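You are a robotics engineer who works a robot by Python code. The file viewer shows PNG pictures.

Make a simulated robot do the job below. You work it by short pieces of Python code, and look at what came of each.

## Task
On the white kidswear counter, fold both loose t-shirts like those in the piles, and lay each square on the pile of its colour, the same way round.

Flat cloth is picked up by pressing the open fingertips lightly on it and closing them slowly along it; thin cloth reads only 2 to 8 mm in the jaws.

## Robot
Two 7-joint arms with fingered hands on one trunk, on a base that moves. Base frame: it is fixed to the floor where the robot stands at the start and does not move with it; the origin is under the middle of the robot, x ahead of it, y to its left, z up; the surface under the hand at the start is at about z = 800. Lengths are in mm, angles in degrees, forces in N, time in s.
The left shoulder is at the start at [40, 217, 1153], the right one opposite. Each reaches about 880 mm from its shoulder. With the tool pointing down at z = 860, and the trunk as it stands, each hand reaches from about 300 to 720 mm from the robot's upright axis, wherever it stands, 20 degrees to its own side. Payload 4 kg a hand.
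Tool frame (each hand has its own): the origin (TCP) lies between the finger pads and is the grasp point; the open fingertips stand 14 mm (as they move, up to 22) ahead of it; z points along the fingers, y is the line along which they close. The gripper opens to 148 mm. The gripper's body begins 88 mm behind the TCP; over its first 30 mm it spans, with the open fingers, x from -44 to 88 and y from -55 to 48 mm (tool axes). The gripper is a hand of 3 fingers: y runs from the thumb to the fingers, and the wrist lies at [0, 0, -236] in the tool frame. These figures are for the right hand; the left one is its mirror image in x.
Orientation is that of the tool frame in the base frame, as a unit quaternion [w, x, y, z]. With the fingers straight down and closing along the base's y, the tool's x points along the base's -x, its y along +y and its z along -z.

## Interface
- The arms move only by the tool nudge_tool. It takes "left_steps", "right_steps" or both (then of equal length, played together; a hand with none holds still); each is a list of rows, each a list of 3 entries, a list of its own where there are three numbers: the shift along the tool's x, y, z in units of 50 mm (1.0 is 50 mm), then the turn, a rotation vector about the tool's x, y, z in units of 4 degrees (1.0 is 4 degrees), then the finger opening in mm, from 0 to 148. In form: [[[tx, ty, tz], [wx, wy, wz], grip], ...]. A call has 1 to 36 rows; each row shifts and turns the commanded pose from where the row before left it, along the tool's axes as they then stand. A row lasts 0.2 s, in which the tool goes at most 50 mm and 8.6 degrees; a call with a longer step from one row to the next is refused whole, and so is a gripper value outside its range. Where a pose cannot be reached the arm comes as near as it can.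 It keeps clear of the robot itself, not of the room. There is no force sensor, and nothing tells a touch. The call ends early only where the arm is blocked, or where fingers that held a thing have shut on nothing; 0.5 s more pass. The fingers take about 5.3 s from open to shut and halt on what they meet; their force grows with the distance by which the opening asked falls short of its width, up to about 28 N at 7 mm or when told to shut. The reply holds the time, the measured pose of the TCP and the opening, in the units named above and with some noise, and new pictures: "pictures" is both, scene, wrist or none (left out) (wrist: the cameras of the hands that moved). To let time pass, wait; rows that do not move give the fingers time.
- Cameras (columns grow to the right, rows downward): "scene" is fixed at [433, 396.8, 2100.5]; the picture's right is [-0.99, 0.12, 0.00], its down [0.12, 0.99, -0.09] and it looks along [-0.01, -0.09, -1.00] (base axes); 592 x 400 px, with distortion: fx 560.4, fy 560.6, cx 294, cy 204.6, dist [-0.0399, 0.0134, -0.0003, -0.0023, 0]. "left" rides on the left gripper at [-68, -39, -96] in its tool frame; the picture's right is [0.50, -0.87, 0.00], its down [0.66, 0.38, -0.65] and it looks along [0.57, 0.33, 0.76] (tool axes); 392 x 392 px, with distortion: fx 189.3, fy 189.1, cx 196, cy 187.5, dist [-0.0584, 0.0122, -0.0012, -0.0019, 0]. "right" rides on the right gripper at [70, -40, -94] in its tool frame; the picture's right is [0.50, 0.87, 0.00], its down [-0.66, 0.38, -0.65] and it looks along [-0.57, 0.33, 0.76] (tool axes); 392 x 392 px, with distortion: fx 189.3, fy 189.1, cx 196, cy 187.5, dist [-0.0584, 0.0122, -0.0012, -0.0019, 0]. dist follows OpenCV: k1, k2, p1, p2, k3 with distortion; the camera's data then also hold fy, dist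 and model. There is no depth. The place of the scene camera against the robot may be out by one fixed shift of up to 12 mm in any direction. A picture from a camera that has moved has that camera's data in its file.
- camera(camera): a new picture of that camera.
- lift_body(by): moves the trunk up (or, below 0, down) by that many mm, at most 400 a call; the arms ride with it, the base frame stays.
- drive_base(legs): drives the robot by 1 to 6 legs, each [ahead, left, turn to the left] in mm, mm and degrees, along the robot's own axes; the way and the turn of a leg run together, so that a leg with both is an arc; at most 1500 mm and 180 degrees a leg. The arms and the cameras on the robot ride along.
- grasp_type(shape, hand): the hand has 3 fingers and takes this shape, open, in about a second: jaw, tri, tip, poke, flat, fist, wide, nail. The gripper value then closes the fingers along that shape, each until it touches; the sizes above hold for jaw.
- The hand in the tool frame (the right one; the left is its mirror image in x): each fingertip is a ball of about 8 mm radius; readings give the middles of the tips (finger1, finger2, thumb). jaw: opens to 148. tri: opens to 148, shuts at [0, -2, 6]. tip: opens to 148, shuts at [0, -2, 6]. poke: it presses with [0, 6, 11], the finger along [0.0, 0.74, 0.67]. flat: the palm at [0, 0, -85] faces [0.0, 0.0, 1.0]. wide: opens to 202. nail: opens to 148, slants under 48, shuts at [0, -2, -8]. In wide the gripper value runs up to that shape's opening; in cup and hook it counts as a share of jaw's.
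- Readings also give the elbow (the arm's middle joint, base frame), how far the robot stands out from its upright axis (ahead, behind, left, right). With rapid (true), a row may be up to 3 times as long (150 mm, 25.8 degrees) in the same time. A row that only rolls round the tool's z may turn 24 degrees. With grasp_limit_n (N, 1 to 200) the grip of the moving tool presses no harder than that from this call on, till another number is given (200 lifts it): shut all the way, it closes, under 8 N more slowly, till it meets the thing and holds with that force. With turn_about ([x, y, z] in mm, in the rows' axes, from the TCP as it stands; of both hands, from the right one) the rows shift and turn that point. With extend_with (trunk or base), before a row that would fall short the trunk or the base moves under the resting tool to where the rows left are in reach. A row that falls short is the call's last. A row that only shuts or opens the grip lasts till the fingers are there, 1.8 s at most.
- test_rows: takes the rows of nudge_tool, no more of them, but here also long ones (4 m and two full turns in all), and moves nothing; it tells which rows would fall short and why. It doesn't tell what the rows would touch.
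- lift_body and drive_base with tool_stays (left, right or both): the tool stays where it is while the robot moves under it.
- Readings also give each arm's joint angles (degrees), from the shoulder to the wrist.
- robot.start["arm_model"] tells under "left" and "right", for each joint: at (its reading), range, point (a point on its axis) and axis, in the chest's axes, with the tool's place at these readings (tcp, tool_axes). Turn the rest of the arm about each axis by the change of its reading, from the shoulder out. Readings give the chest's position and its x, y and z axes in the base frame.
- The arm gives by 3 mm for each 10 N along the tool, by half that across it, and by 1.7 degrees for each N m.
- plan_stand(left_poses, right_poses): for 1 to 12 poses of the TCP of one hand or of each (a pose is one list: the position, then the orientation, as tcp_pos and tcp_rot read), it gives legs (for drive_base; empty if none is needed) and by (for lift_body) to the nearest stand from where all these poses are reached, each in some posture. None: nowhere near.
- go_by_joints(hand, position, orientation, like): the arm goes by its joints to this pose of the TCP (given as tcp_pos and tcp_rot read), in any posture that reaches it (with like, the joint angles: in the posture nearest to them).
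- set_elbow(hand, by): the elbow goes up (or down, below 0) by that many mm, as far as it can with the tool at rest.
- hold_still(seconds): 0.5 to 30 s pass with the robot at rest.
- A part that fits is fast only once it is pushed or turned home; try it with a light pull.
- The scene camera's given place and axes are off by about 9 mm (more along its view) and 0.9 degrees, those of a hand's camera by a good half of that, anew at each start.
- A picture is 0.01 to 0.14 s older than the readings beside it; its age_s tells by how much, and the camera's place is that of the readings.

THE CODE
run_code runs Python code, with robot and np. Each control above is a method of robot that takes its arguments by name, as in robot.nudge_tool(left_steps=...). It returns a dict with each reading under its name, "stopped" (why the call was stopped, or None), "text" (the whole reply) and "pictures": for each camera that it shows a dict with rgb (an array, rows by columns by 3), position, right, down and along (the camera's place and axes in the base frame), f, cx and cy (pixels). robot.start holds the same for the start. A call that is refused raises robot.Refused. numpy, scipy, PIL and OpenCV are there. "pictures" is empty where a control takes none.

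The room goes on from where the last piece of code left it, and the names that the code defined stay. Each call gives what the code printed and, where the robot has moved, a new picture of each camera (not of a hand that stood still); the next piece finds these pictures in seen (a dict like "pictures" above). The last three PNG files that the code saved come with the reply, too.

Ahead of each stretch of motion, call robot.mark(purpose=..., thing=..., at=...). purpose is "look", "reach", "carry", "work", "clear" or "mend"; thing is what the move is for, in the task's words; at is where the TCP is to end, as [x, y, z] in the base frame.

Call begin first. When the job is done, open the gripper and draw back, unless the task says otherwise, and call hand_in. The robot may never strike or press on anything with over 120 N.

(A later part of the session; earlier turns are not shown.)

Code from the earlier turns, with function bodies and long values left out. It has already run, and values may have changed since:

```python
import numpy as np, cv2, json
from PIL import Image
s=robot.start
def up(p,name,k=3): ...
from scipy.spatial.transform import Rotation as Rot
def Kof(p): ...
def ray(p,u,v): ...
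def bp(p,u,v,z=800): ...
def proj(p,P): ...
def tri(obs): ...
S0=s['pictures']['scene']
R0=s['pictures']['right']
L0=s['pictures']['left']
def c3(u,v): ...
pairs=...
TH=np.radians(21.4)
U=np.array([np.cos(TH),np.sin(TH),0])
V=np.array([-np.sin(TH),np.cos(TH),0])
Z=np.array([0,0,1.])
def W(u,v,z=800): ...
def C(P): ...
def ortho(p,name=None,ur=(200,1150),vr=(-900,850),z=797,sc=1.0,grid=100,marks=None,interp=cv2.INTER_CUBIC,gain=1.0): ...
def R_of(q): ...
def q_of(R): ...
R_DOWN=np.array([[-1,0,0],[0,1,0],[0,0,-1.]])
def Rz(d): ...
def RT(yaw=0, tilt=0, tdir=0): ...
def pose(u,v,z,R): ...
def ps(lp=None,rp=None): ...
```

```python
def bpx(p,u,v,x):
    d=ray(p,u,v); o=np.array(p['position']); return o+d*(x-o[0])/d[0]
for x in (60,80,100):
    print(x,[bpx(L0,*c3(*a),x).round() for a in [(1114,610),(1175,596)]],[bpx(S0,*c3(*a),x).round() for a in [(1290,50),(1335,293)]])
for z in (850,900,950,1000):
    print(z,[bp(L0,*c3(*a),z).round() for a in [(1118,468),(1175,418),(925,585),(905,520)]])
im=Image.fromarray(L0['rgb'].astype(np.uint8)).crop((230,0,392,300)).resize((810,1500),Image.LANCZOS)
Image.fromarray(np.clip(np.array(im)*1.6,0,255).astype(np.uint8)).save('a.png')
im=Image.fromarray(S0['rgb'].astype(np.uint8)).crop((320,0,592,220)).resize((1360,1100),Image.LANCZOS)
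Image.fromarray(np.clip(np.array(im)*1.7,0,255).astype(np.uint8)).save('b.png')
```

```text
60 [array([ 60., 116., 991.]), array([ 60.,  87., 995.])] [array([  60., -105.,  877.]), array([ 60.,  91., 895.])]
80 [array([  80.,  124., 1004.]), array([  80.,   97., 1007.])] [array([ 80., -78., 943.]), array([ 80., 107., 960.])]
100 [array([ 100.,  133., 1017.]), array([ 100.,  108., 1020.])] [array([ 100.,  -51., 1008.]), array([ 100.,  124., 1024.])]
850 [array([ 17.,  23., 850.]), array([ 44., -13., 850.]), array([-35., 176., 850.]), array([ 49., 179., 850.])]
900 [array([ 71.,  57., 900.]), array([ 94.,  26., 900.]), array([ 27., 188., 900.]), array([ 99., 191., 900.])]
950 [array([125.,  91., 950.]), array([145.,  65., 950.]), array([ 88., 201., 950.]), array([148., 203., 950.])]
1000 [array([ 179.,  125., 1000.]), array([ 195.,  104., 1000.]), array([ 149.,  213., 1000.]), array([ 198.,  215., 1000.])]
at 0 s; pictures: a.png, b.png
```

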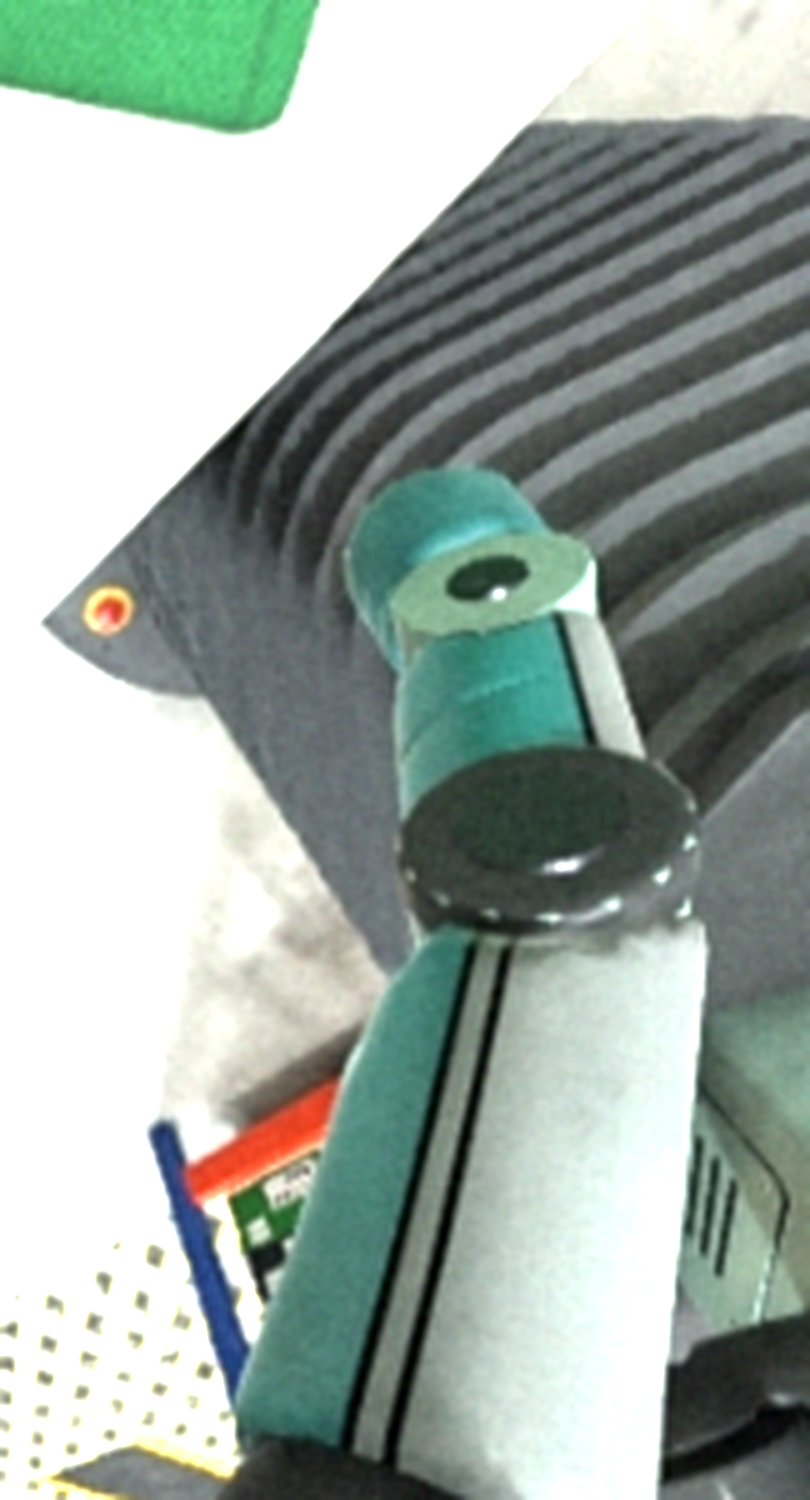

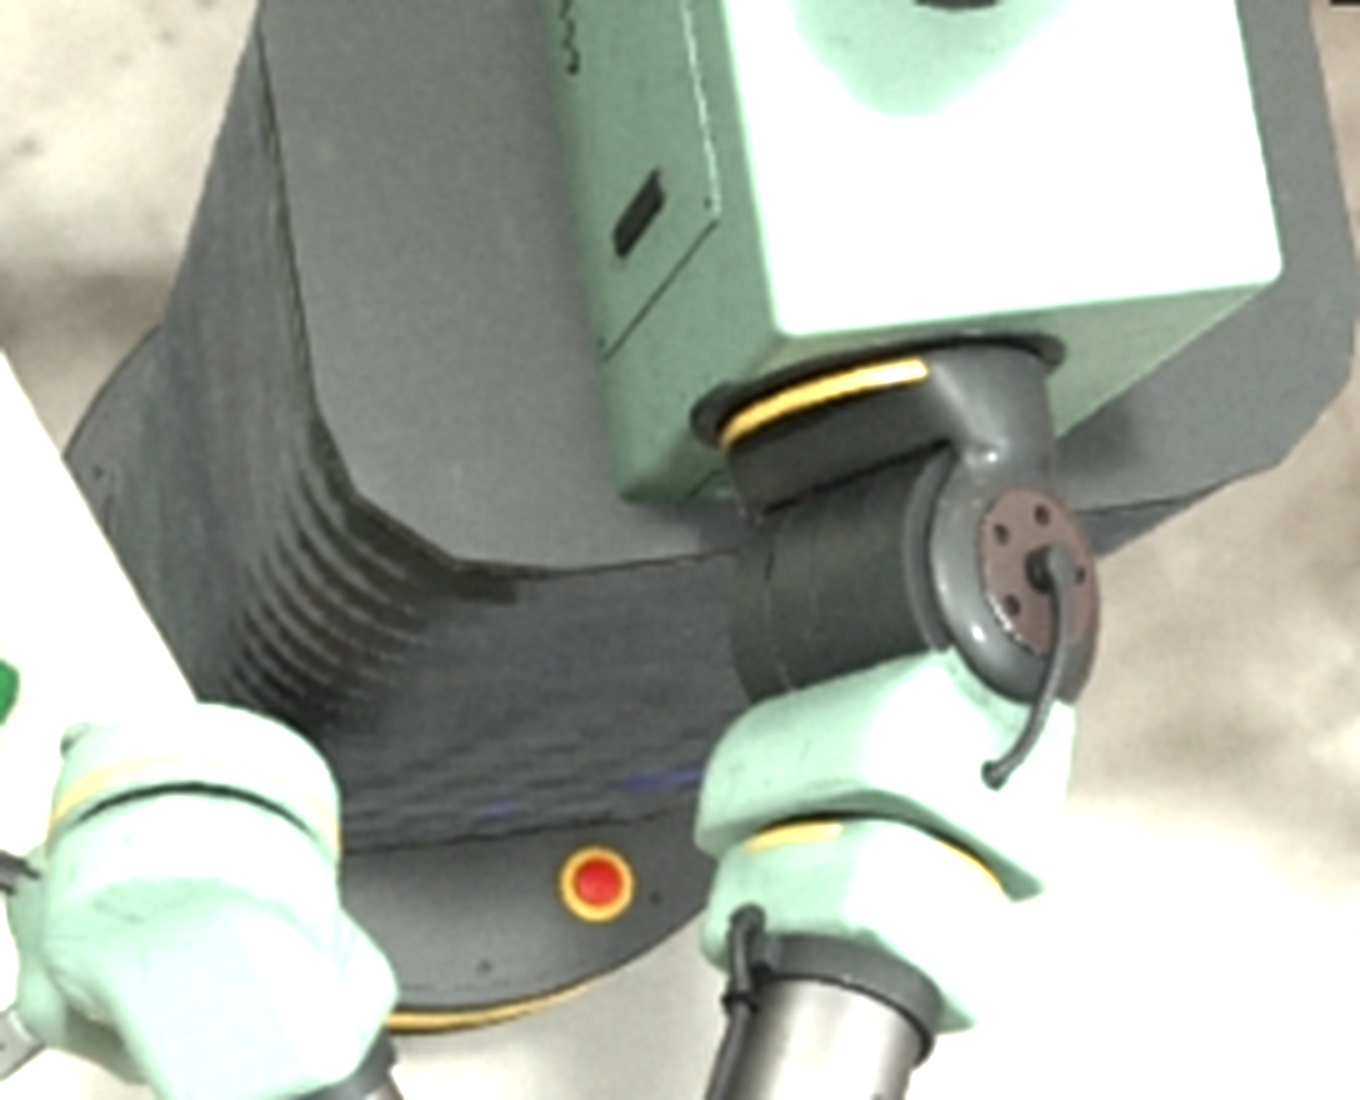

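```python
from scipy.spatial.transform import Slerp
from scipy.interpolate import PchipInterpolator
ST={'last':s}
CMD={}
def sync(r=None,hands=('left','right')):
    r=r or ST['last']
    for h in hands:
        CMD[h]=[np.array(r[h+'_tcp_pos'],float),R_of(r[h+'_tcp_rot']),CMD[h][2] if h in CMD else 148.]
sync()
def basepose(r=None):
    r=r or ST['last']; x,y,hd=r['robot x, y, heading']; c=C([x,y,0]); return c[0],c[1],hd-np.degrees(TH)
def rep(r=None):
    r=r or ST['last']
    print('t',r['time_s'],'stopped',r['stopped'],'base',np.round(basepose(r),1),'chest z',r['chest position'][2])
    for h in ('left','right'):
        p=np.array(r[h+'_tcp_pos']); Rm=R_of(r[h+'_tcp_rot'])
        e=np.degrees(np.linalg.norm(Rot.from_matrix(Rm.T@CMD[h][1]).as_rotvec()))
        tips=np.array(r[h+'_fingertips'])@Rm.T+p
        print(' ',h,'uvz',C(p).round(1),'err',C(p-CMD[h][0]).round(1),'ang',round(e,1),'open',r[h+'_opening'],'tipz',(tips[:,2]-8).round(1),'q',np.round(r[h+'_joint angles']).astype(int).tolist(),'elb',C(r[h+'_elbow']).round())
def leg_to(u,v,head):
    x,y,hd=ST['last']['robot x, y, heading']
    d=Rz(-hd)@(W(u,v,0)-np.array([x,y,0])); t=head+np.degrees(TH)-hd
    th=np.radians(t); k=1 if abs(th)<1e-6 else (th/2)/np.sin(th/2)
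    a=Rz(-t/2)@d*k
    return [float(a[0]),float(a[1]),float(t)]
robot.mark(purpose='reach',thing='green t-shirt',at=[float(x) for x in W(470,-360,815)])
lg=leg_to(30,-215,0); print(lg)
r=robot.drive_base(legs=[lg]); ST['last']=r; sync(); rep()
r=robot.lift_body(by=-80); ST['last']=r; sync(); rep(); print(r['text'])
```

```text
[70.70758784271669, -205.56282243285452, 21.599999999999998]
t 2.5 stopped None base [  29.9 -215.8   -0.7] chest z 1151.9
  left uvz [ 366.2   86.4 1110.8] err [0. 0. 0.] ang 0.0 open 147.9 tipz [1096.5 1096.4 1097. ] q [120, 64, -85, 124, -112, 138, -76] elb [ 234.  312. 1249.]
  right uvz [ 481.7 -232.6 1067.9] err [0. 0. 0.] ang 0.0 open 147.9 tipz [1054.  1053.8 1053.4] q [107, 15, -85, 96, -114, 120, 132] elb [ 411. -503. 1262.]
t 4.1 stopped None base [  30.  -215.7   -0.7] chest z 1071.8
  left uvz [ 366.4   85.8 1032.3] err [0. 0. 0.] ang 0.0 open 147.9 tipz [1018.1 1018.  1018.3] q [121, 64, -85, 124, -112, 138, -76] elb [ 234.  312. 1171.]
  right uvz [ 482.2 -233.4  989.5] err [0. 0. 0.] ang 0.0 open 147.9 tipz [975.5 975.7 974.9] q [107, 15, -85, 95, -113, 120, 131] elb [ 411. -503. 1183.]
time_s: 4.1
left_tcp_pos: [309.8, 213.6, 1032.3]
left_tcp_rot: [-0.001, -0.183, 0.983, -0.001]
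left_opening: 147.9
left_shape: jaw
left_fingertips: [[-71.3, 40.7, 6.0], [71.2, 41.9, 6.4], [0.3, -82.0, 6.1]]
left_joint angles: [120.7, 63.8, -85.4, 124.2, -112.1, 137.9, -76.5]
left_elbow: [104.0, 376.0, 1171.0]
right_tcp_pos: [534.1, -41.4, 989.5]
right_tcp_rot: [-0.001, -0.181, 0.984, 0.0]
right_opening: 147.9
right_shape: jaw
right_fingertips: [[71.0, 41.4, 6.2], [-71.0, 40.7, 5.7], [0.2, -82.7, 6.6]]
right_joint angles: [107.4, 15.0, -85.3, 95.4, -113.3, 120.2, 131.4]
right_elbow: [566.0, -318.0, 1183.0]
trunk travel left (down, up): [-243.0, 262.0]
robot x, y, heading: [106.6, -189.9, 20.7]
stands out: [540.0, 280.0, 600.0, 340.0]
chest position: [110.2, -189.2, 1071.8]
chest axes: [[0.9334, 0.3588, -0.0038], [-0.3588, 0.9334, -0.0014], [0.0031, 0.0027, 1.0]]
at 4 s; pictures: scene, right, left
```

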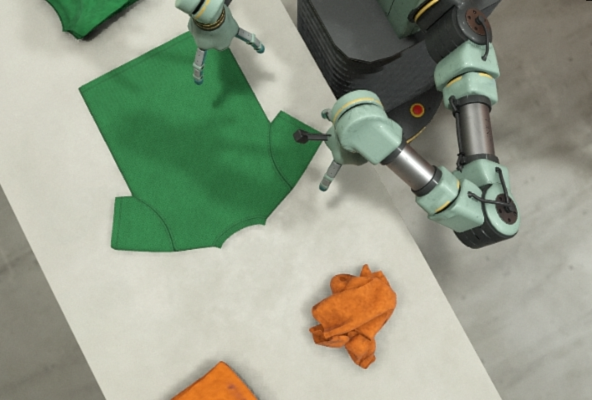

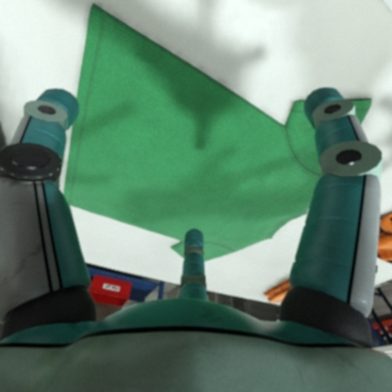

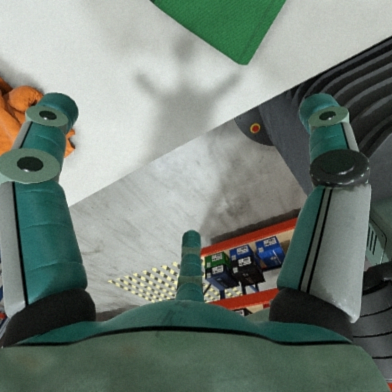

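```python
def traj(h,wps,ns,smooth=True):
    """wps: list of (uvz, R or None, grip or None); ns: rows per segment. Returns list of (pos,R,grip) per row"""
    P=[CMD[h][0]]; Rs=[CMD[h][1]]; G=[CMD[h][2]]
    for w in wps:
        P.append(W(*w[0]) if w[0] is not None else P[-1]); Rs.append(w[1] if w[1] is not None else Rs[-1]); G.append(w[2] if len(w)>2 and w[2] is not None else G[-1])
    T=np.concatenate([[0],np.cumsum(ns)]); t=np.arange(1,T[-1]+1)
    Pc=np.array([C(p) for p in P])
    if smooth and len(P)>2: pp=PchipInterpolator(T,Pc,axis=0)(t)
    else: pp=np.stack([np.interp(t,T,Pc[:,i]) for i in range(3)],1)
    rr=Slerp(T,Rot.from_matrix(np.array(Rs)))(t).as_matrix()
    gg=[G[int(np.searchsorted(T,x))] for x in t]
    return [(W(*pp[i]),rr[i],float(gg[i])) for i in range(len(t))]
def rows_of(h,tr):
    p,R,_=CMD[h]; out=[]
    for (p2,R2,g) in tr:
        out.append([(R.T@(p2-p)/50).tolist(),(np.degrees(Rot.from_matrix(R.T@R2).as_rotvec())/4).tolist(),float(g)]); p,R=p2,R2
    return out
def steps(L=None,Rr=None):
    kw={}
    if L: kw['left_steps']=rows_of('left',L)
    if Rr: kw['right_steps']=rows_of('right',Rr)
    return kw
def test(L=None,Rr=None):
    kw=steps(L,Rr)
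    for k,v in kw.items():
        print(k,len(v),'max step',round(max(np.linalg.norm(x[0])*50 for x in v),1),'max turn',round(max(np.linalg.norm(x[1])*4 for x in v),1))
    r=robot.test_rows(**kw); print(r['text']); return r
def run(L=None,Rr=None,pictures=None,quiet=False,**kw):
    k=steps(L,Rr); k.update(kw)
    if pictures: k['pictures']=pictures
    r=robot.nudge_tool(**k); ST['last']=r
    if L: CMD['left']=list(L[-1])
    if Rr: CMD['right']=list(Rr[-1])
    if r['stopped']: print('STOPPED',r['stopped'],'\n',r['text'])
    if not quiet: rep(r)
    return r
def mark(p,thing,uvz): robot.mark(purpose=p,thing=thing,at=[float(x) for x in W(*uvz)])
# arm model
AM=s['arm_model']
def fk(h,q,chest=None):
    m=AM[h]; R=np.eye(3); t=np.zeros(3); pts=[]; axs=[]
    for i in range(7):
        a=np.array(m['axis'][i]); a=a/np.linalg.norm(a); p=np.array(m['point'][i])
        pts.append(R@p+t); axs.append(R@a)
        Ri=Rot.from_rotvec(a*np.radians(q[i]-m['at'][i])).as_matrix()
        t=R@(p-Ri@p)+t; R=R@Ri
    tcp=R@np.array(m['tcp'])+t; Rt=R@np.array(m['tool_axes']).T
    if chest is None: chest=(np.array(ST['last']['chest position']),np.array(ST['last']['chest axes']).T)
    cp,cR=chest
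    return cR@tcp+cp,cR@Rt,np.array(pts)@cR.T+cp,np.array(axs)@cR.T
for h in ('left','right'):
    p,Rm,_,_=fk(h,ST['last'][h+'_joint angles']); print(h,p.round(1),ST['last'][h+'_tcp_pos'],np.round(q_of(Rm),3))
def chest_at(u,v,head,z): return (W(u,v,z)+Rz(head+np.degrees(TH))@np.array([5,2.5,0]),Rz(head+np.degrees(TH)))
def ik(h,p,R,q0,chest=None,it=60):
    q=np.array(q0,float); lim=np.array(AM[h]['range'])
    for _ in range(it):
        pp,RR,pts,axs=fk(h,q,chest)
        e=np.concatenate([(p-pp)/200,Rot.from_matrix(R@RR.T).as_rotvec()])
        if np.linalg.norm(e)<1e-3: break
        J=np.concatenate([np.cross(axs,pp-pts).T/200,axs.T])
        w=np.ones(7)
        for _2 in range(3):
            Jw=J*w; dq=np.degrees(Jw.T@np.linalg.solve(Jw@Jw.T+2e-3*np.eye(6),e))*w
            bad=((q+dq<lim[:,0]+1)&(dq<0))|((q+dq>lim[:,1]-1)&(dq>0))
            if not bad.any(): break
            w[bad]=0
        dq*=min(1,10/max(1e-9,np.abs(dq).max())); q=np.clip(q+dq,lim[:,0]+1,lim[:,1]-1)
    return q,np.linalg.norm(e[:3])*200,np.degrees(np.linalg.norm(e[3:]))
def simcam(h,uvz,R):
    sx=1 if h=='right' else -1
    o=np.array([70,-40,-94.]) if h=='right' else np.array([-68,-39,-96.])
    return dict(position=W(*uvz)+R@o,right=R@np.array([0.5,0.866*sx,0]),down=R@np.array([-0.657*sx,0.377,-0.653]),along=R@np.array([-0.566*sx,0.326,0.757]),f=189.3,fy=189.1,cx=196,cy=187.5,dist=np.array([-0.0584,0.0122,-0.0012,-0.0019,0]))
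pile=[W(780,-495,830),W(810,-690,830),W(560,-730,830),W(535,-530,830)]
for uvz,yaw in [((520,-430,1000),-60),((540,-470,1000),-60),((560,-520,1000),-50),((560,-540,1020),-40),((520,-450,1020),-75)]:
    R=RT(yaw); print(uvz,yaw,proj(simcam('right',uvz,R),np.array(pile)).round().tolist(),[np.round(x) for x in ik('right',W(*uvz),R,ST['last']['right_joint angles'])])
```

```text
left [ 306.   210.5 1035.3] [309.8, 213.6, 1032.3] [ 0.001 -0.183  0.983 -0.   ]
right [530.4 -44.5 991.7] [534.1, -41.4, 989.5] [ 0.    -0.181  0.983  0.   ]
(520, -430, 1000) -60 [[229.0, 225.0], [166.0, 254.0], [77.0, 202.0], [145.0, 147.0]] [array([ 108.,   39.,  -87.,   96., -120.,  128.,  162.]), np.float64(0.0), np.float64(0.0)]
(540, -470, 1000) -60 [[242.0, 214.0], [174.0, 246.0], [81.0, 188.0], [158.0, 123.0]] [array([ 109.,   42.,  -91.,   90., -121.,  128.,  154.]), np.float64(0.0), np.float64(0.0)]
(560, -520, 1000) -50 [[244.0, 206.0], [164.0, 234.0], [74.0, 152.0], [182.0, 89.0]] [array([ 111.,   44.,  -95.,   83., -121.,  127.,  134.]), np.float64(0.0), np.float64(0.0)]
(560, -540, 1020) -40 [[234.0, 203.0], [152.0, 222.0], [76.0, 124.0], [200.0, 80.0]] [array([ 115.,   44.,  -99.,   79., -120.,  128.,  119.]), np.float64(0.0), np.float64(0.0)]
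(520, -450, 1020) -75 [[266.0, 205.0], [209.0, 246.0], [119.0, 209.0], [168.0, 143.0]] [array([ 113.,   40.,  -98.,   76., -113.,  120.,  131.]), np.float64(82.0), np.float64(29.0)]
at 4 s; pictures: none, as the robot has not moved
```

```python
Rr=traj('right',[((565,-490,1000),RT(-62),148)],[10])
L=traj('left',[((375,-10,900),RT(15),55)],[10])
test(L,Rr)
mark('look','green pile',(565,-490,1000))
r=run(L,Rr,pictures='both')
print(r['left_fingertips'])
GP1=r['pictures']['right']
up(GP1,'a.png',3)
ortho(GP1,'b.png',ur=(450,900),vr=(-850,-400),z=830,sc=2.5,grid=50)
```

```text
left_steps 10 max step 16.4 max turn 1.5
right_steps 10 max step 27.0 max turn 6.1
every row is in reach
left fingertips at the last pose, as now bent (base frame): [[385.0, 201.0, 895.0], [271.0, 117.0, 895.0], [401.0, 60.0, 895.0]]
right fingertips at the last pose, as now bent (base frame): [[677.0, -174.0, 995.0], [785.0, -267.0, 995.0], [651.0, -314.0, 995.0]]
t 7.5 stopped None base [  30.  -215.7   -0.7] chest z 1071.8
  left uvz [373.7 -10.9 901.2] err [-1.3 -0.9  1.2] ang 0.2 open 54.3 tipz [886.6 887.3 887.4] q [95, 51, -81, 136, -118, 119, -29] elb [ 323.  262. 1101.]
  right uvz [ 563.1 -491.4 1000.6] err [-1.9 -1.4  0.6] ang 0.4 open 147.9 tipz [986.7 986.6 986. ] q [110, 42, -93, 84, -121, 128, 150] elb [ 342. -656. 1173.]
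[[-31.1, 17.8, 6.5], [30.7, 18.2, 6.0], [-0.7, -35.7, 5.8]]
at 8 s; pictures: scene, right, left, a.png, b.png
```

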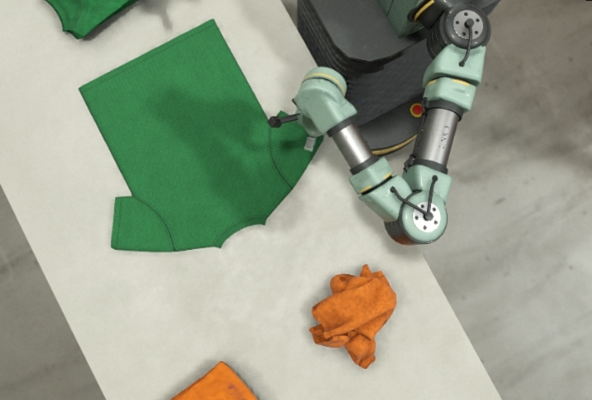

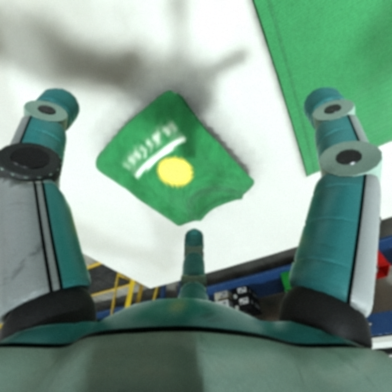

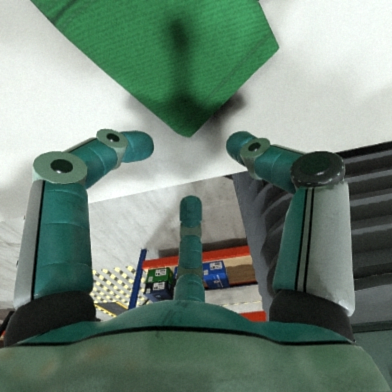

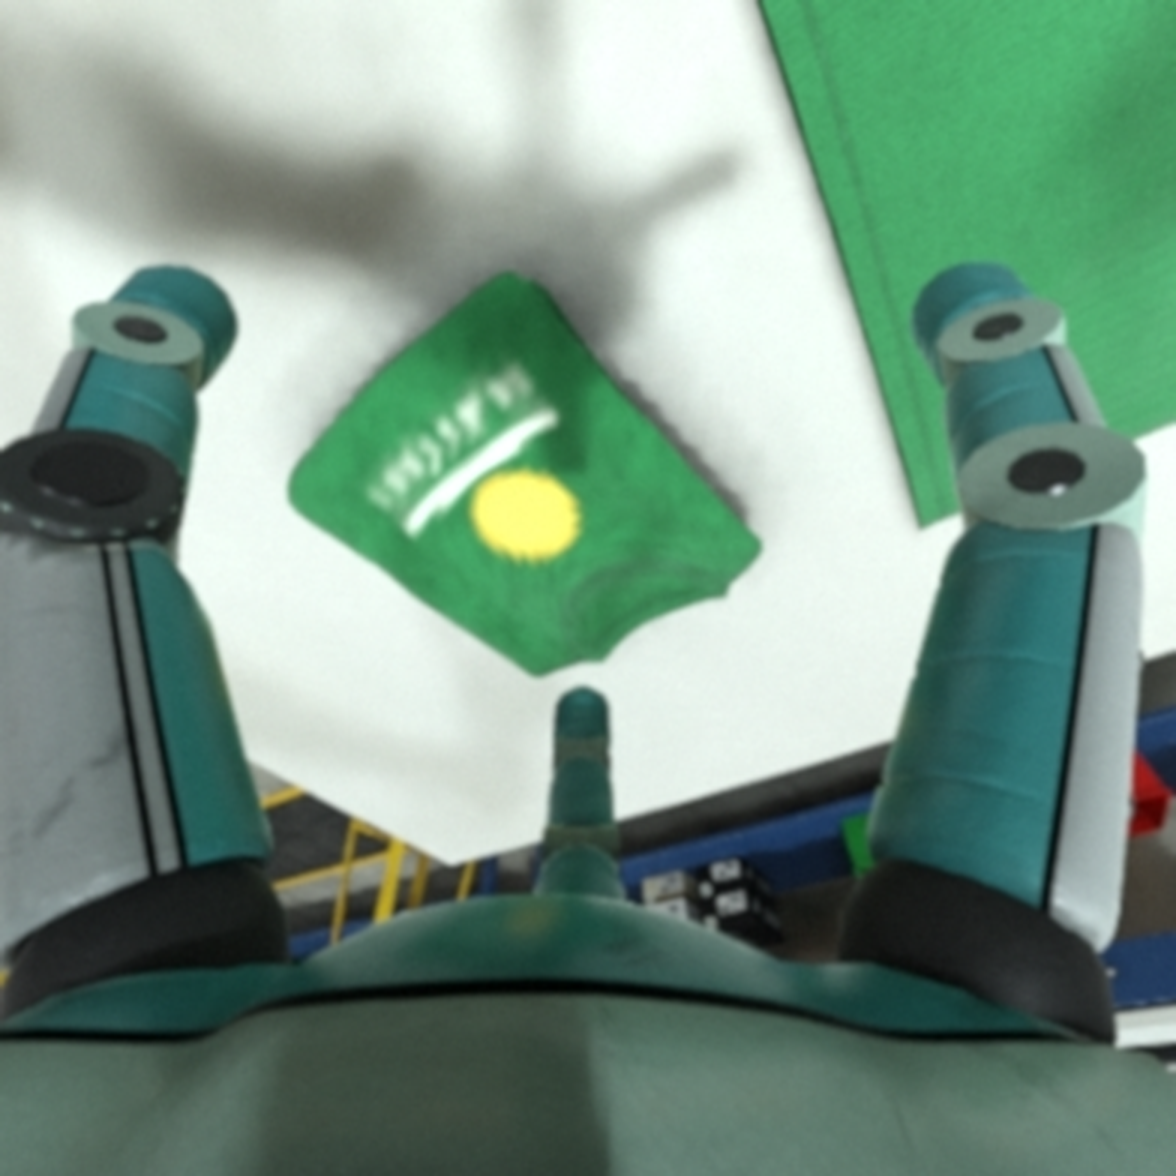

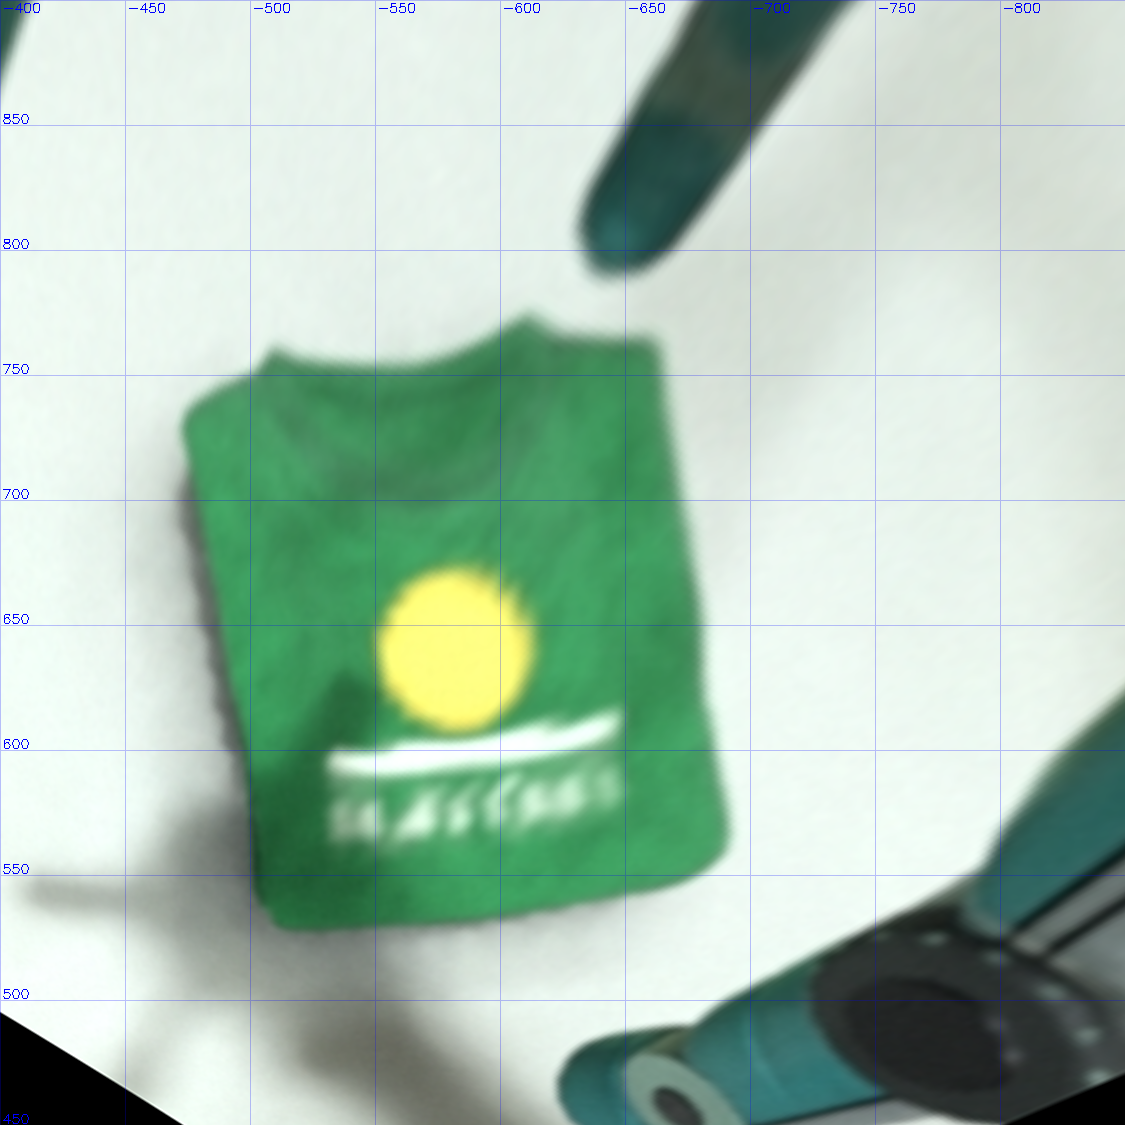

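```python
S1=r['pictures']['scene']; L1=r['pictures']['left']
def crop(p,box,k,name,gain=1.0):
    im=Image.fromarray(p['rgb'].astype(np.uint8)).crop(box); im=im.resize((im.width*k,im.height*k),Image.BICUBIC)
    Image.fromarray(np.clip(np.array(im)*gain,0,255).astype(np.uint8)).save(name)
def avg(cam,n=6):
    ps_=[robot.camera(camera=cam)['pictures'][cam] for _ in range(n)]
    p=dict(ps_[-1]); p['rgb']=np.mean([x['rgb'].astype(float) for x in ps_],0); p['position']=np.mean([x['position'] for x in ps_],0); return p
SA=avg('scene'); 
crop(SA,(30,0,160,60),10,'a.png',1.3)
for a,b in [((190,93),(728,597)),((238,116),(762,547))]:
    X,res=tri([(S0,*c3(*a)),(GP1,*c3(*b))]); print(C(X).round(),res)
X,res=tri([(S0,*c3(237,266)),(GP1,*c3(919,530))]); print('hemF',C(X).round(),res, C(bp(GP1,*c3(919,530),797)))
print('corner',C(bp(GP1,*c3(452,865),797)),C(bp(GP1,*c3(255,765),797)),C(bp(GP1,*c3(885,745),797)))
ortho(SA,'b.png',ur=(450,900),vr=(-850,-400),z=830,sc=2.5,grid=50)
crop(SA,(150,340,290,400),10,'c.png',1.0)
```

```text
[ 776. -514.  820.] [np.float64(4.567826156685933), np.float64(4.567826156685702)]
[ 750. -479.  817.] [np.float64(5.65283004895466), np.float64(5.6528300489547005)]
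hemF [ 810. -381.  797.] [np.float64(3.2601665975859917), np.float64(3.2601665975857532)] [ 806.49845187 -379.33542902  797.        ]
corner [ 1064.94921999 -1015.22927171   797.        ] [  764.70079434 -1021.19270459   797.        ] [1071.29558547 -460.37484962  797.        ]
at 8 s; pictures: a.png, b.png, c.png
```

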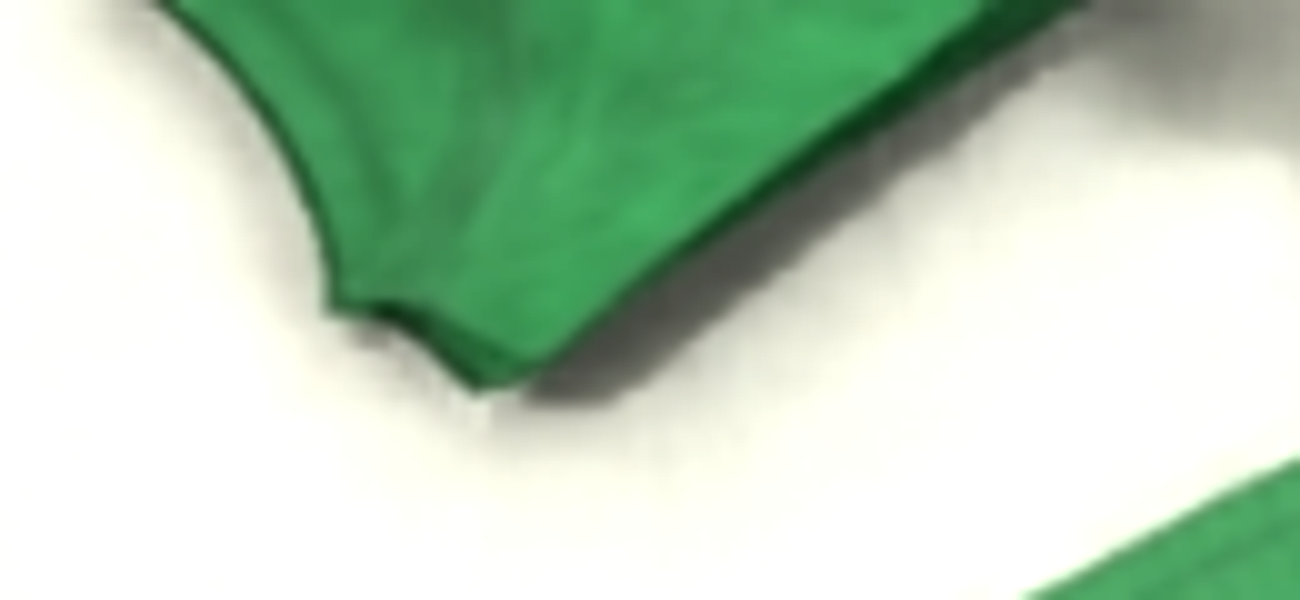

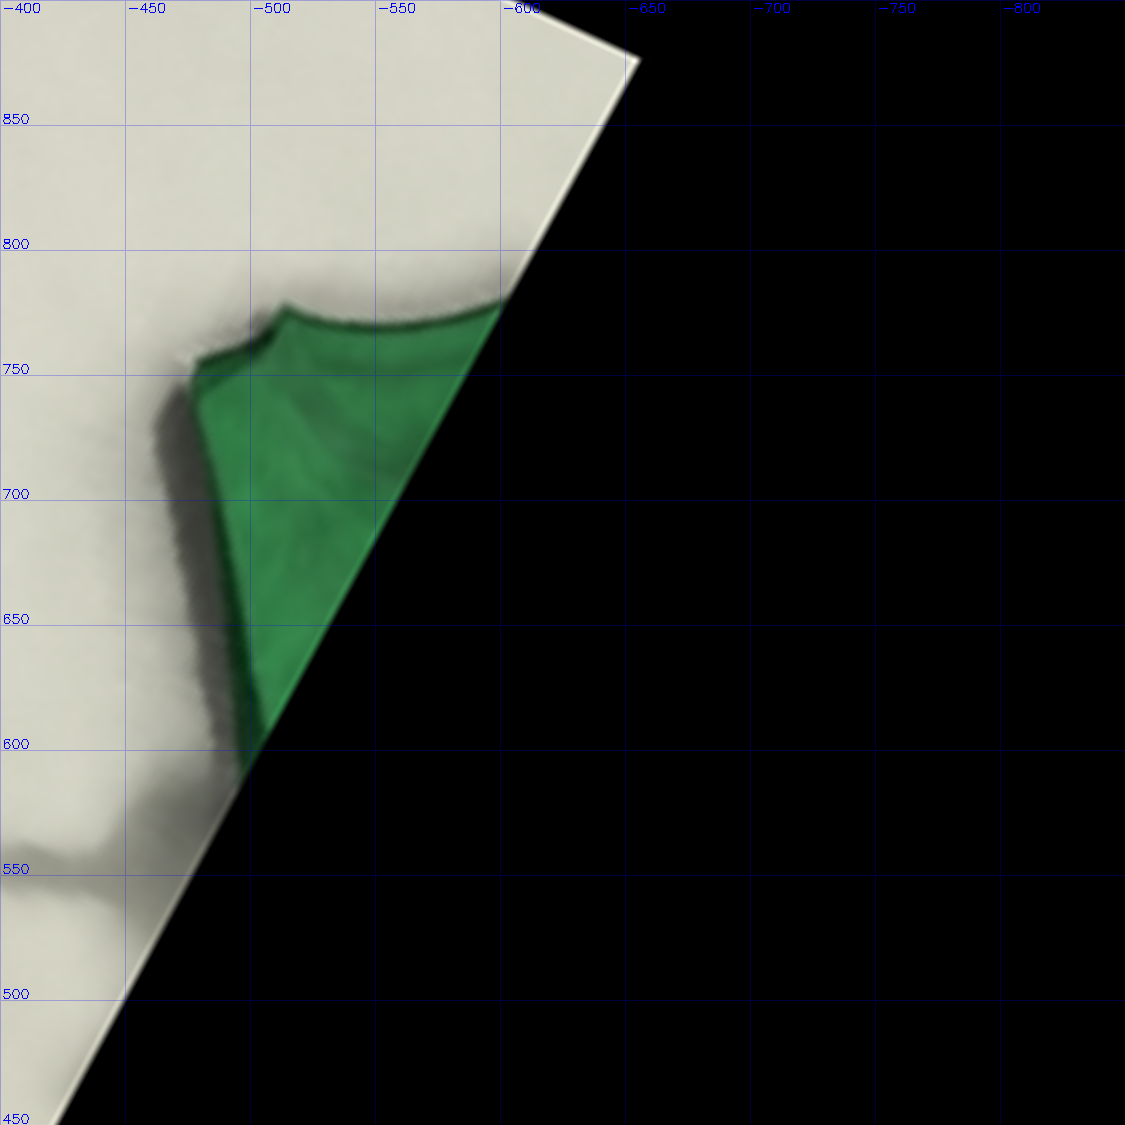

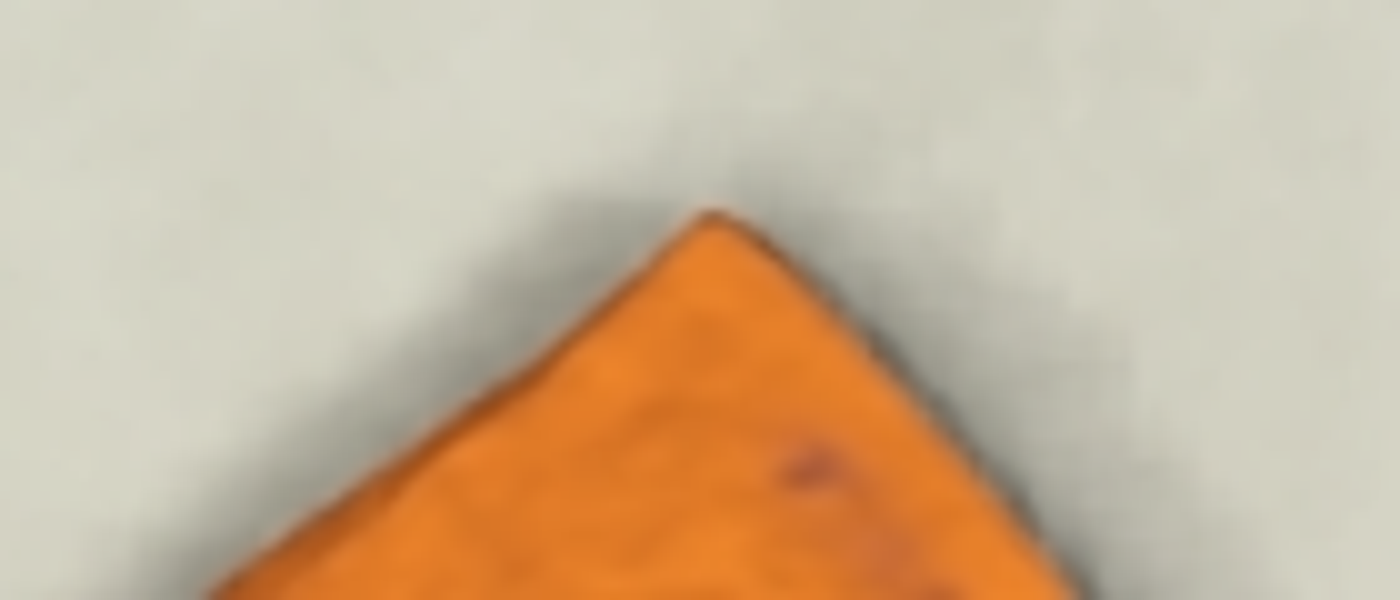

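```python
print('sleeve corner L1',C(bp(L1,190,137,797)).round(1),C(bp(L1,279,50,797)).round(1))
Rr=traj('right',[((464,-365,870),RT(-45),55)],[8])
L=traj('left',[((372,-11,860),RT(15),55)],[8])
mark('reach','green t-shirt, near sleeve and hem corner',(464,-365,812))
r=run(L,Rr,pictures='both')
L2=avg('left',3); R2=avg('right',3)
up(L2,'a.png',3); up(R2,'b.png',3)
```

```text
sleeve corner L1 [357.7  -1.  797. ] [ 417.7 -100.4  797. ]
t 9.7 stopped None base [  30.  -215.7   -0.7] chest z 1070.9
  left uvz [370.8 -11.2 861.6] err [-1.2 -0.2  1.6] ang 0.2 open 54.3 tipz [847.  847.7 847.8] q [90, 52, -84, 138, -124, 116, -26] elb [ 324.  264. 1076.]
  right uvz [ 462.2 -366.2  870.9] err [-1.8 -1.2  0.9] ang 0.2 open 49.5 tipz [859.9 859.5 859. ] q [89, 37, -81, 116, -129, 121, 173] elb [ 378. -631. 1071.]
at 10 s; pictures: scene, right, left, a.png, b.png
```

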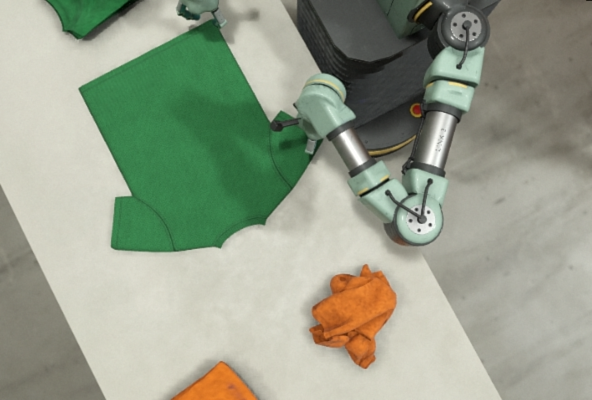

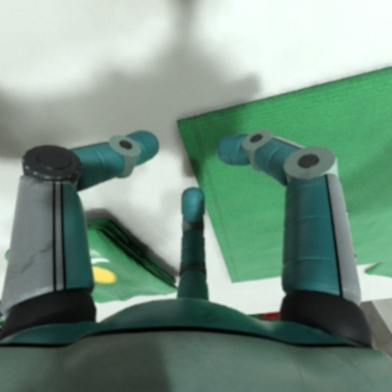

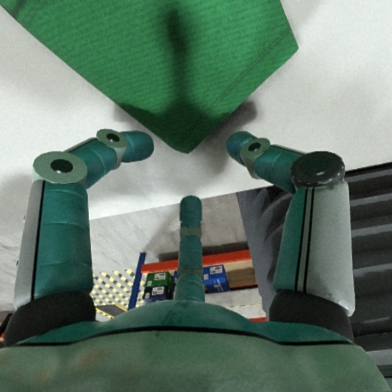

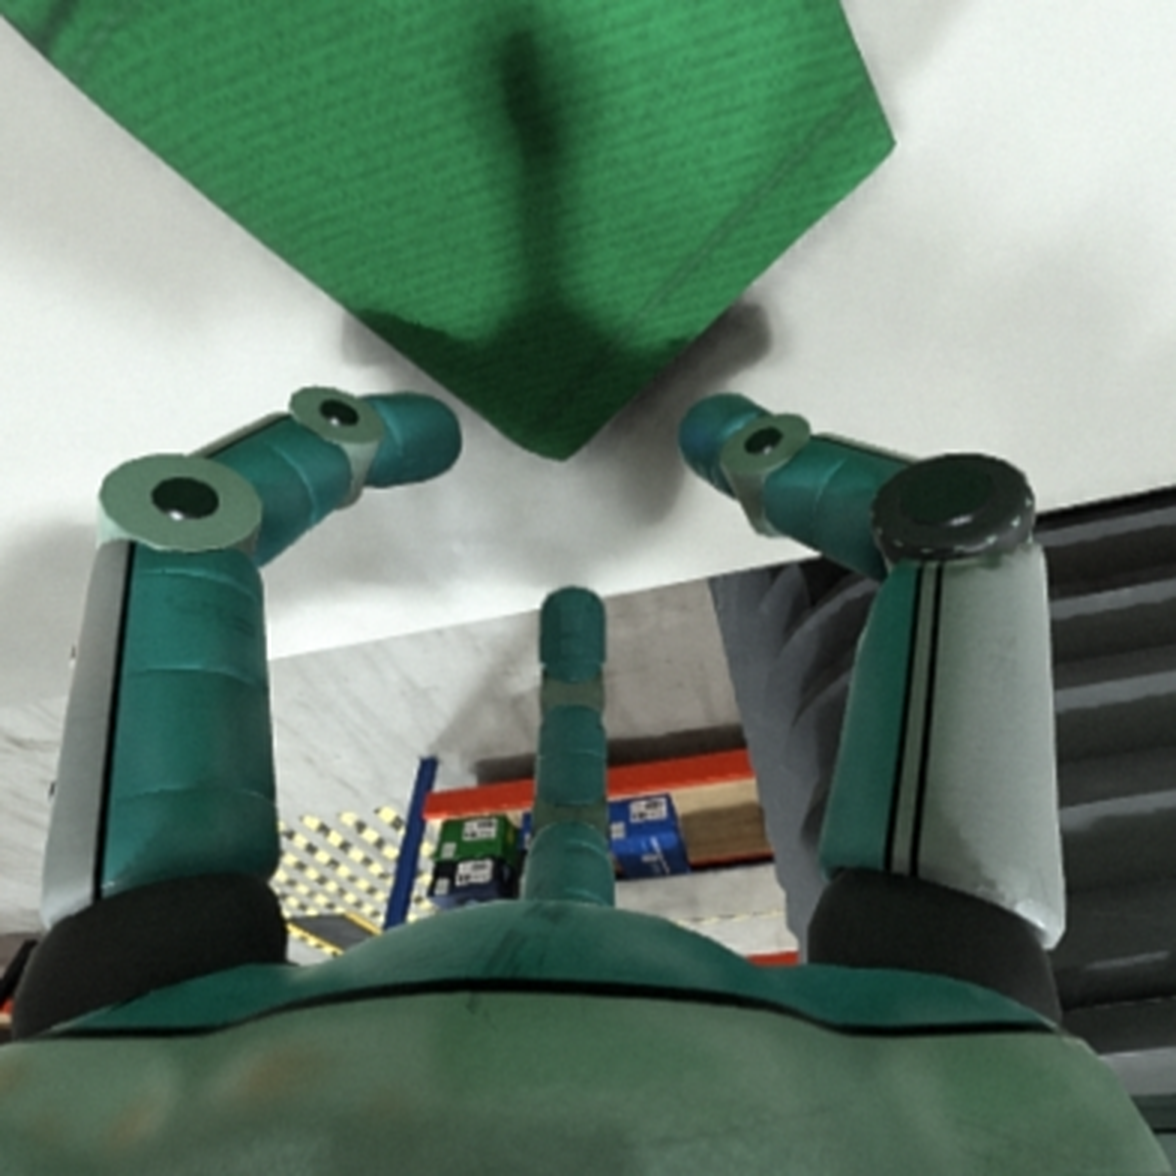

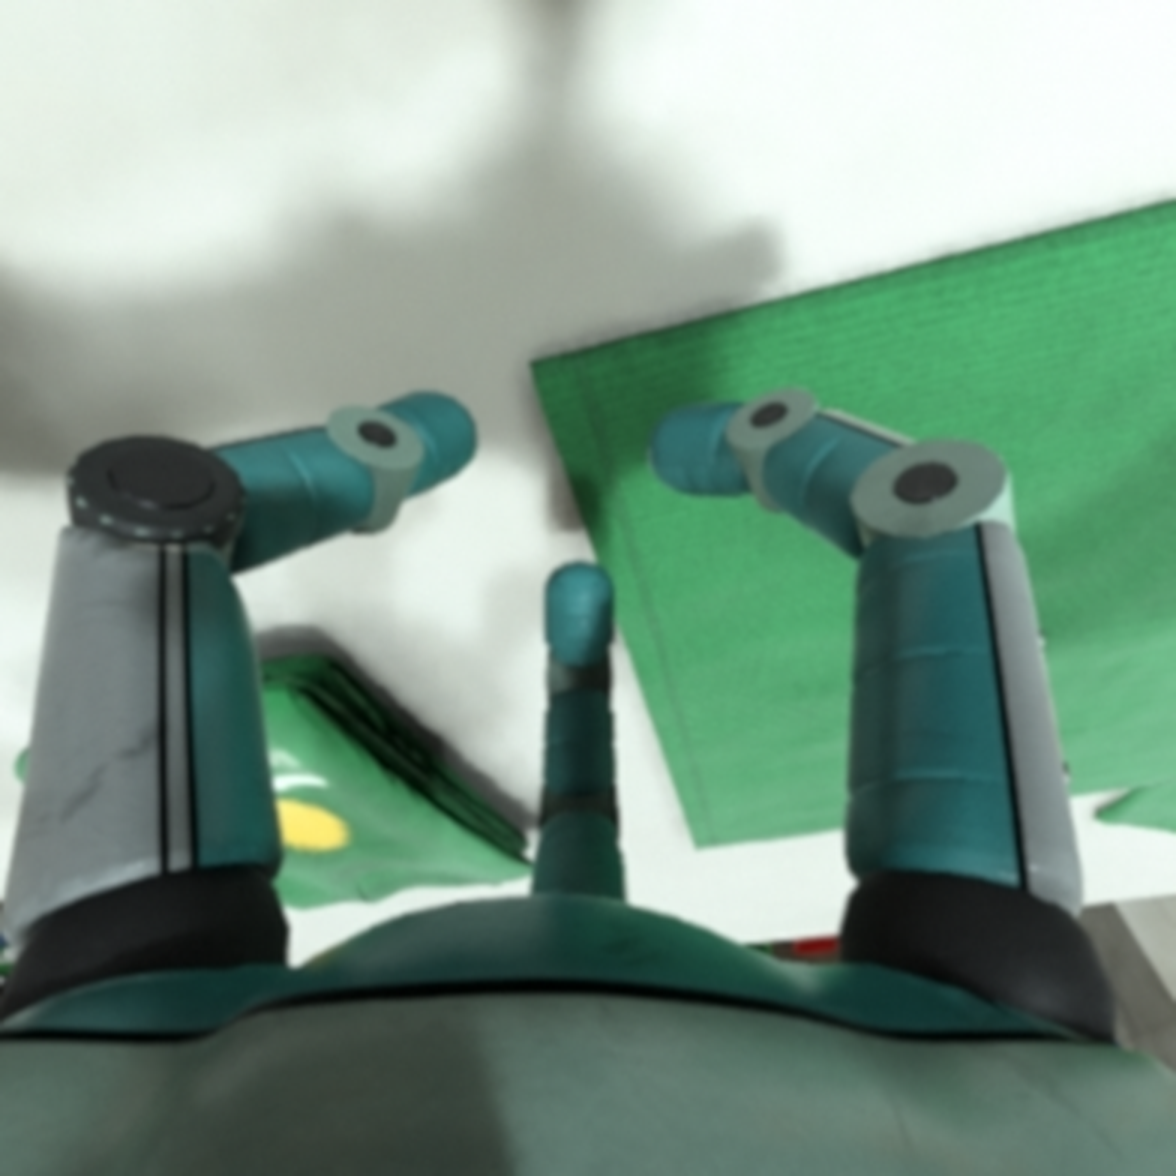

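```python
from scipy.optimize import least_squares
rr=robot.camera(camera='right'); print(rr['text'])
def corr(p,d):
    # d: 3 shift (cam axes), 3 rot deg (cam axes)
    M=np.stack([p['right'],p['down'],p['along']],1); M2=M@Rot.from_rotvec(np.radians(d[3:])).as_matrix()
    q=dict(p); q['position']=np.array(p['position'])+M@d[:3]; q['right'],q['down'],q['along']=M2[:,0],M2[:,1],M2[:,2]; return q
obs=[]
for k,(a,b) in pairs.items(): obs.append(('scene',S0,k,c3(*a))); obs.append(('right',R0,k,c3(*b)))
obs+=[('left',L0,'slvN2',c3(855,78)),('right',GP1,'hemF',c3(919,530)),('left',L1,'slvN2',(190,137)),('left',L1,'slvN1',(279,50)),('left',L2,'slvN2',c3(564,461)),('left',L2,'slvN1',c3(895,144)),('right',R2,'hemN',c3(530,362)),('right',R2,'hemF',c3(697,849))]
edges=[('scene',S0,'n',c3(*a)) for a in [(1000,275),(1075,415),(1435,1068),(1506,1198)]]+[('scene',S0,'f',c3(*a)) for a in [(0,550),(318,1198)]]+[('left',L0,'n',c3(*a)) for a in [(1078,0),(376,721)]]+[('right',R0,'n',c3(*a)) for a in [(910,0),(1175,68)]]+[('right',R0,'f',c3(*a)) for a in [(255,775),(870,813)]]+[('left',L2,'n',c3(*a)) for a in [(270,659),(709,577),(1175,487)]]+[('right',GP1,'f',c3(*a)) for a in [(452,865),(885,745)]]
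def tipsw(r,h): return np.array(r[h+'_fingertips'])@R_of(r[h+'_tcp_rot']).T+np.array(r[h+'_tcp_pos'])
tobs=[]
for h,p,r_,px in [('right',R0,s,[(178,322),(970,320),(582,714)]),('left',L0,s,[(175,335),(955,338),(575,718)]),('left',L2,ST['last'],[(418,437),(720,437),(573,620)])]:
    T=tipsw(r_,h); pr=proj(p,T)
    for a in px:
        a=np.array(c3(*a)); i=np.argmin(np.linalg.norm(pr-a,axis=1)); tobs.append((h,p,T[i],a)); print(h,a.round(1),pr[i].round(1))
keys=list(pairs)
def unpack(x): return {'scene':x[:6],'left':x[6:12],'right':x[12:18]},x[18],x[19:22],x[22:].reshape(-1,2)
def resid(x):
    d,z,e,pts=unpack(x); out=[]
    for c,p,k,uv in obs: out+=list((proj(corr(p,d[c]),W(*pts[keys.index(k)],z+2))-uv)/0.6)
    for c,p,k,uv in edges:
        Q=C(bp(corr(p,d[c]),*uv,z)); out.append((Q[0]-e[2]*Q[1]/1000-(e[0] if k=='n' else e[1]))/(2.0 if k=='n' else 4))
    for c,p,T,uv in tobs: out+=list((proj(corr(p,d[c]),T)-uv)/1.5)
    out+=list(d['scene']/np.array([6,6,10,.6,.6,.6]))+list(d['left']/np.array([3,3,5,.4,.4,.4]))+list(d['right']/np.array([3,3,5,.4,.4,.4]))
    return np.array(out)
x0=np.concatenate([np.zeros(18),[797,285,1078,0]]+[C(bp(S0,*c3(*pairs[k][0]),797))[:2] for k in keys])
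sol=least_squares(resid,x0,loss='soft_l1'); CAL,zt,e,pts=unpack(sol.x)
print({k:v.round(2) for k,v in CAL.items()},'ztable',zt,e); print(dict(zip(keys,pts.round(1).tolist()))); print(np.round(sol.fun,1))
print('sd z',np.sqrt(np.linalg.inv(sol.jac.T@sol.jac)[18,18]))
```

```text
taken
right [ 59. 107.] [ 67.5 121. ]
right [323.  106.3] [323.9 122.7]
right [193.7 237.7] [196.1 246.3]
left [ 58.  111.3] [ 68.3 119.7]
left [318.  112.3] [321.8 120.7]
left [191.3 239. ] [195.2 244.3]
left [139.  145.3] [144.7 153.9]
left [239.7 145.3] [243.2 153.7]
left [190.7 206.3] [194.2 212. ]
{'scene': array([ 0.75, -0.26,  1.19, -0.17, -0.1 ,  0.23]), 'left': array([1.55, 4.98, 1.1 , 0.17, 0.55, 0.1 ]), 'right': array([ 2.63,  6.83,  3.16, -0.04, -0.15,  0.03])} ztable 797.6410843121652 [ 286.38113923 1081.18377153    4.35600629]
{'hemN': [450.8, -379.4], 'hemF': [812.6, -381.5], 'pitN': [451.1, -87.8], 'slvN1': [414.7, -102.6], 'slvN2': [353.0, -2.6], 'neckN': [575.9, 116.3], 'neckF': [692.3, 114.9], 'slvF2': [914.9, -5.5], 'pitF': [815.7, -90.7]}
[-0.1  0.1 -0.2 -0.8 -0.3  0.1  0.1  0.9  0.5  0.6 -0.7 -0.1  0.3  0.1
 -0.2 -0.7  0.7 -0.5 -1.1 -0.2 -0.5 -0.2  0.5 -0.1  0.2  0.1 -0.2  0.1
 -0.3 -0.3  0.7 -0.2  0.1 -0.4  0.3  0.7  0.9 -0.2  0.5 -0.6 -1.4  0.6
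 -0.4 -2.7 -0.3 -0.7  0.2  0.6  0.2  0.3 -1.6 -0.4 -1.3 -0.2  0.1  0.1
 -0.1  0.3  0.6 -0.1 -0.2 -0.2  0.9 -2.9  1.2  0.4 -0.4 -0.3  0.5  0.6
 -0.2  0.3  1.   0.1  1.6  2.7 -0.5 -0.3 -0.3  0.4  0.8  0.5  0.6 -0.3
  0.4 -0.1  0.2  0.1 -0.   0.1 -0.3 -0.2  0.4  0.5  1.7  0.2  0.4  1.4
  0.3  0.9  2.3  0.6 -0.1 -0.4  0.1]
sd z 1.4294134519694213
at 10 s; pictures: none, as the robot has not moved
```

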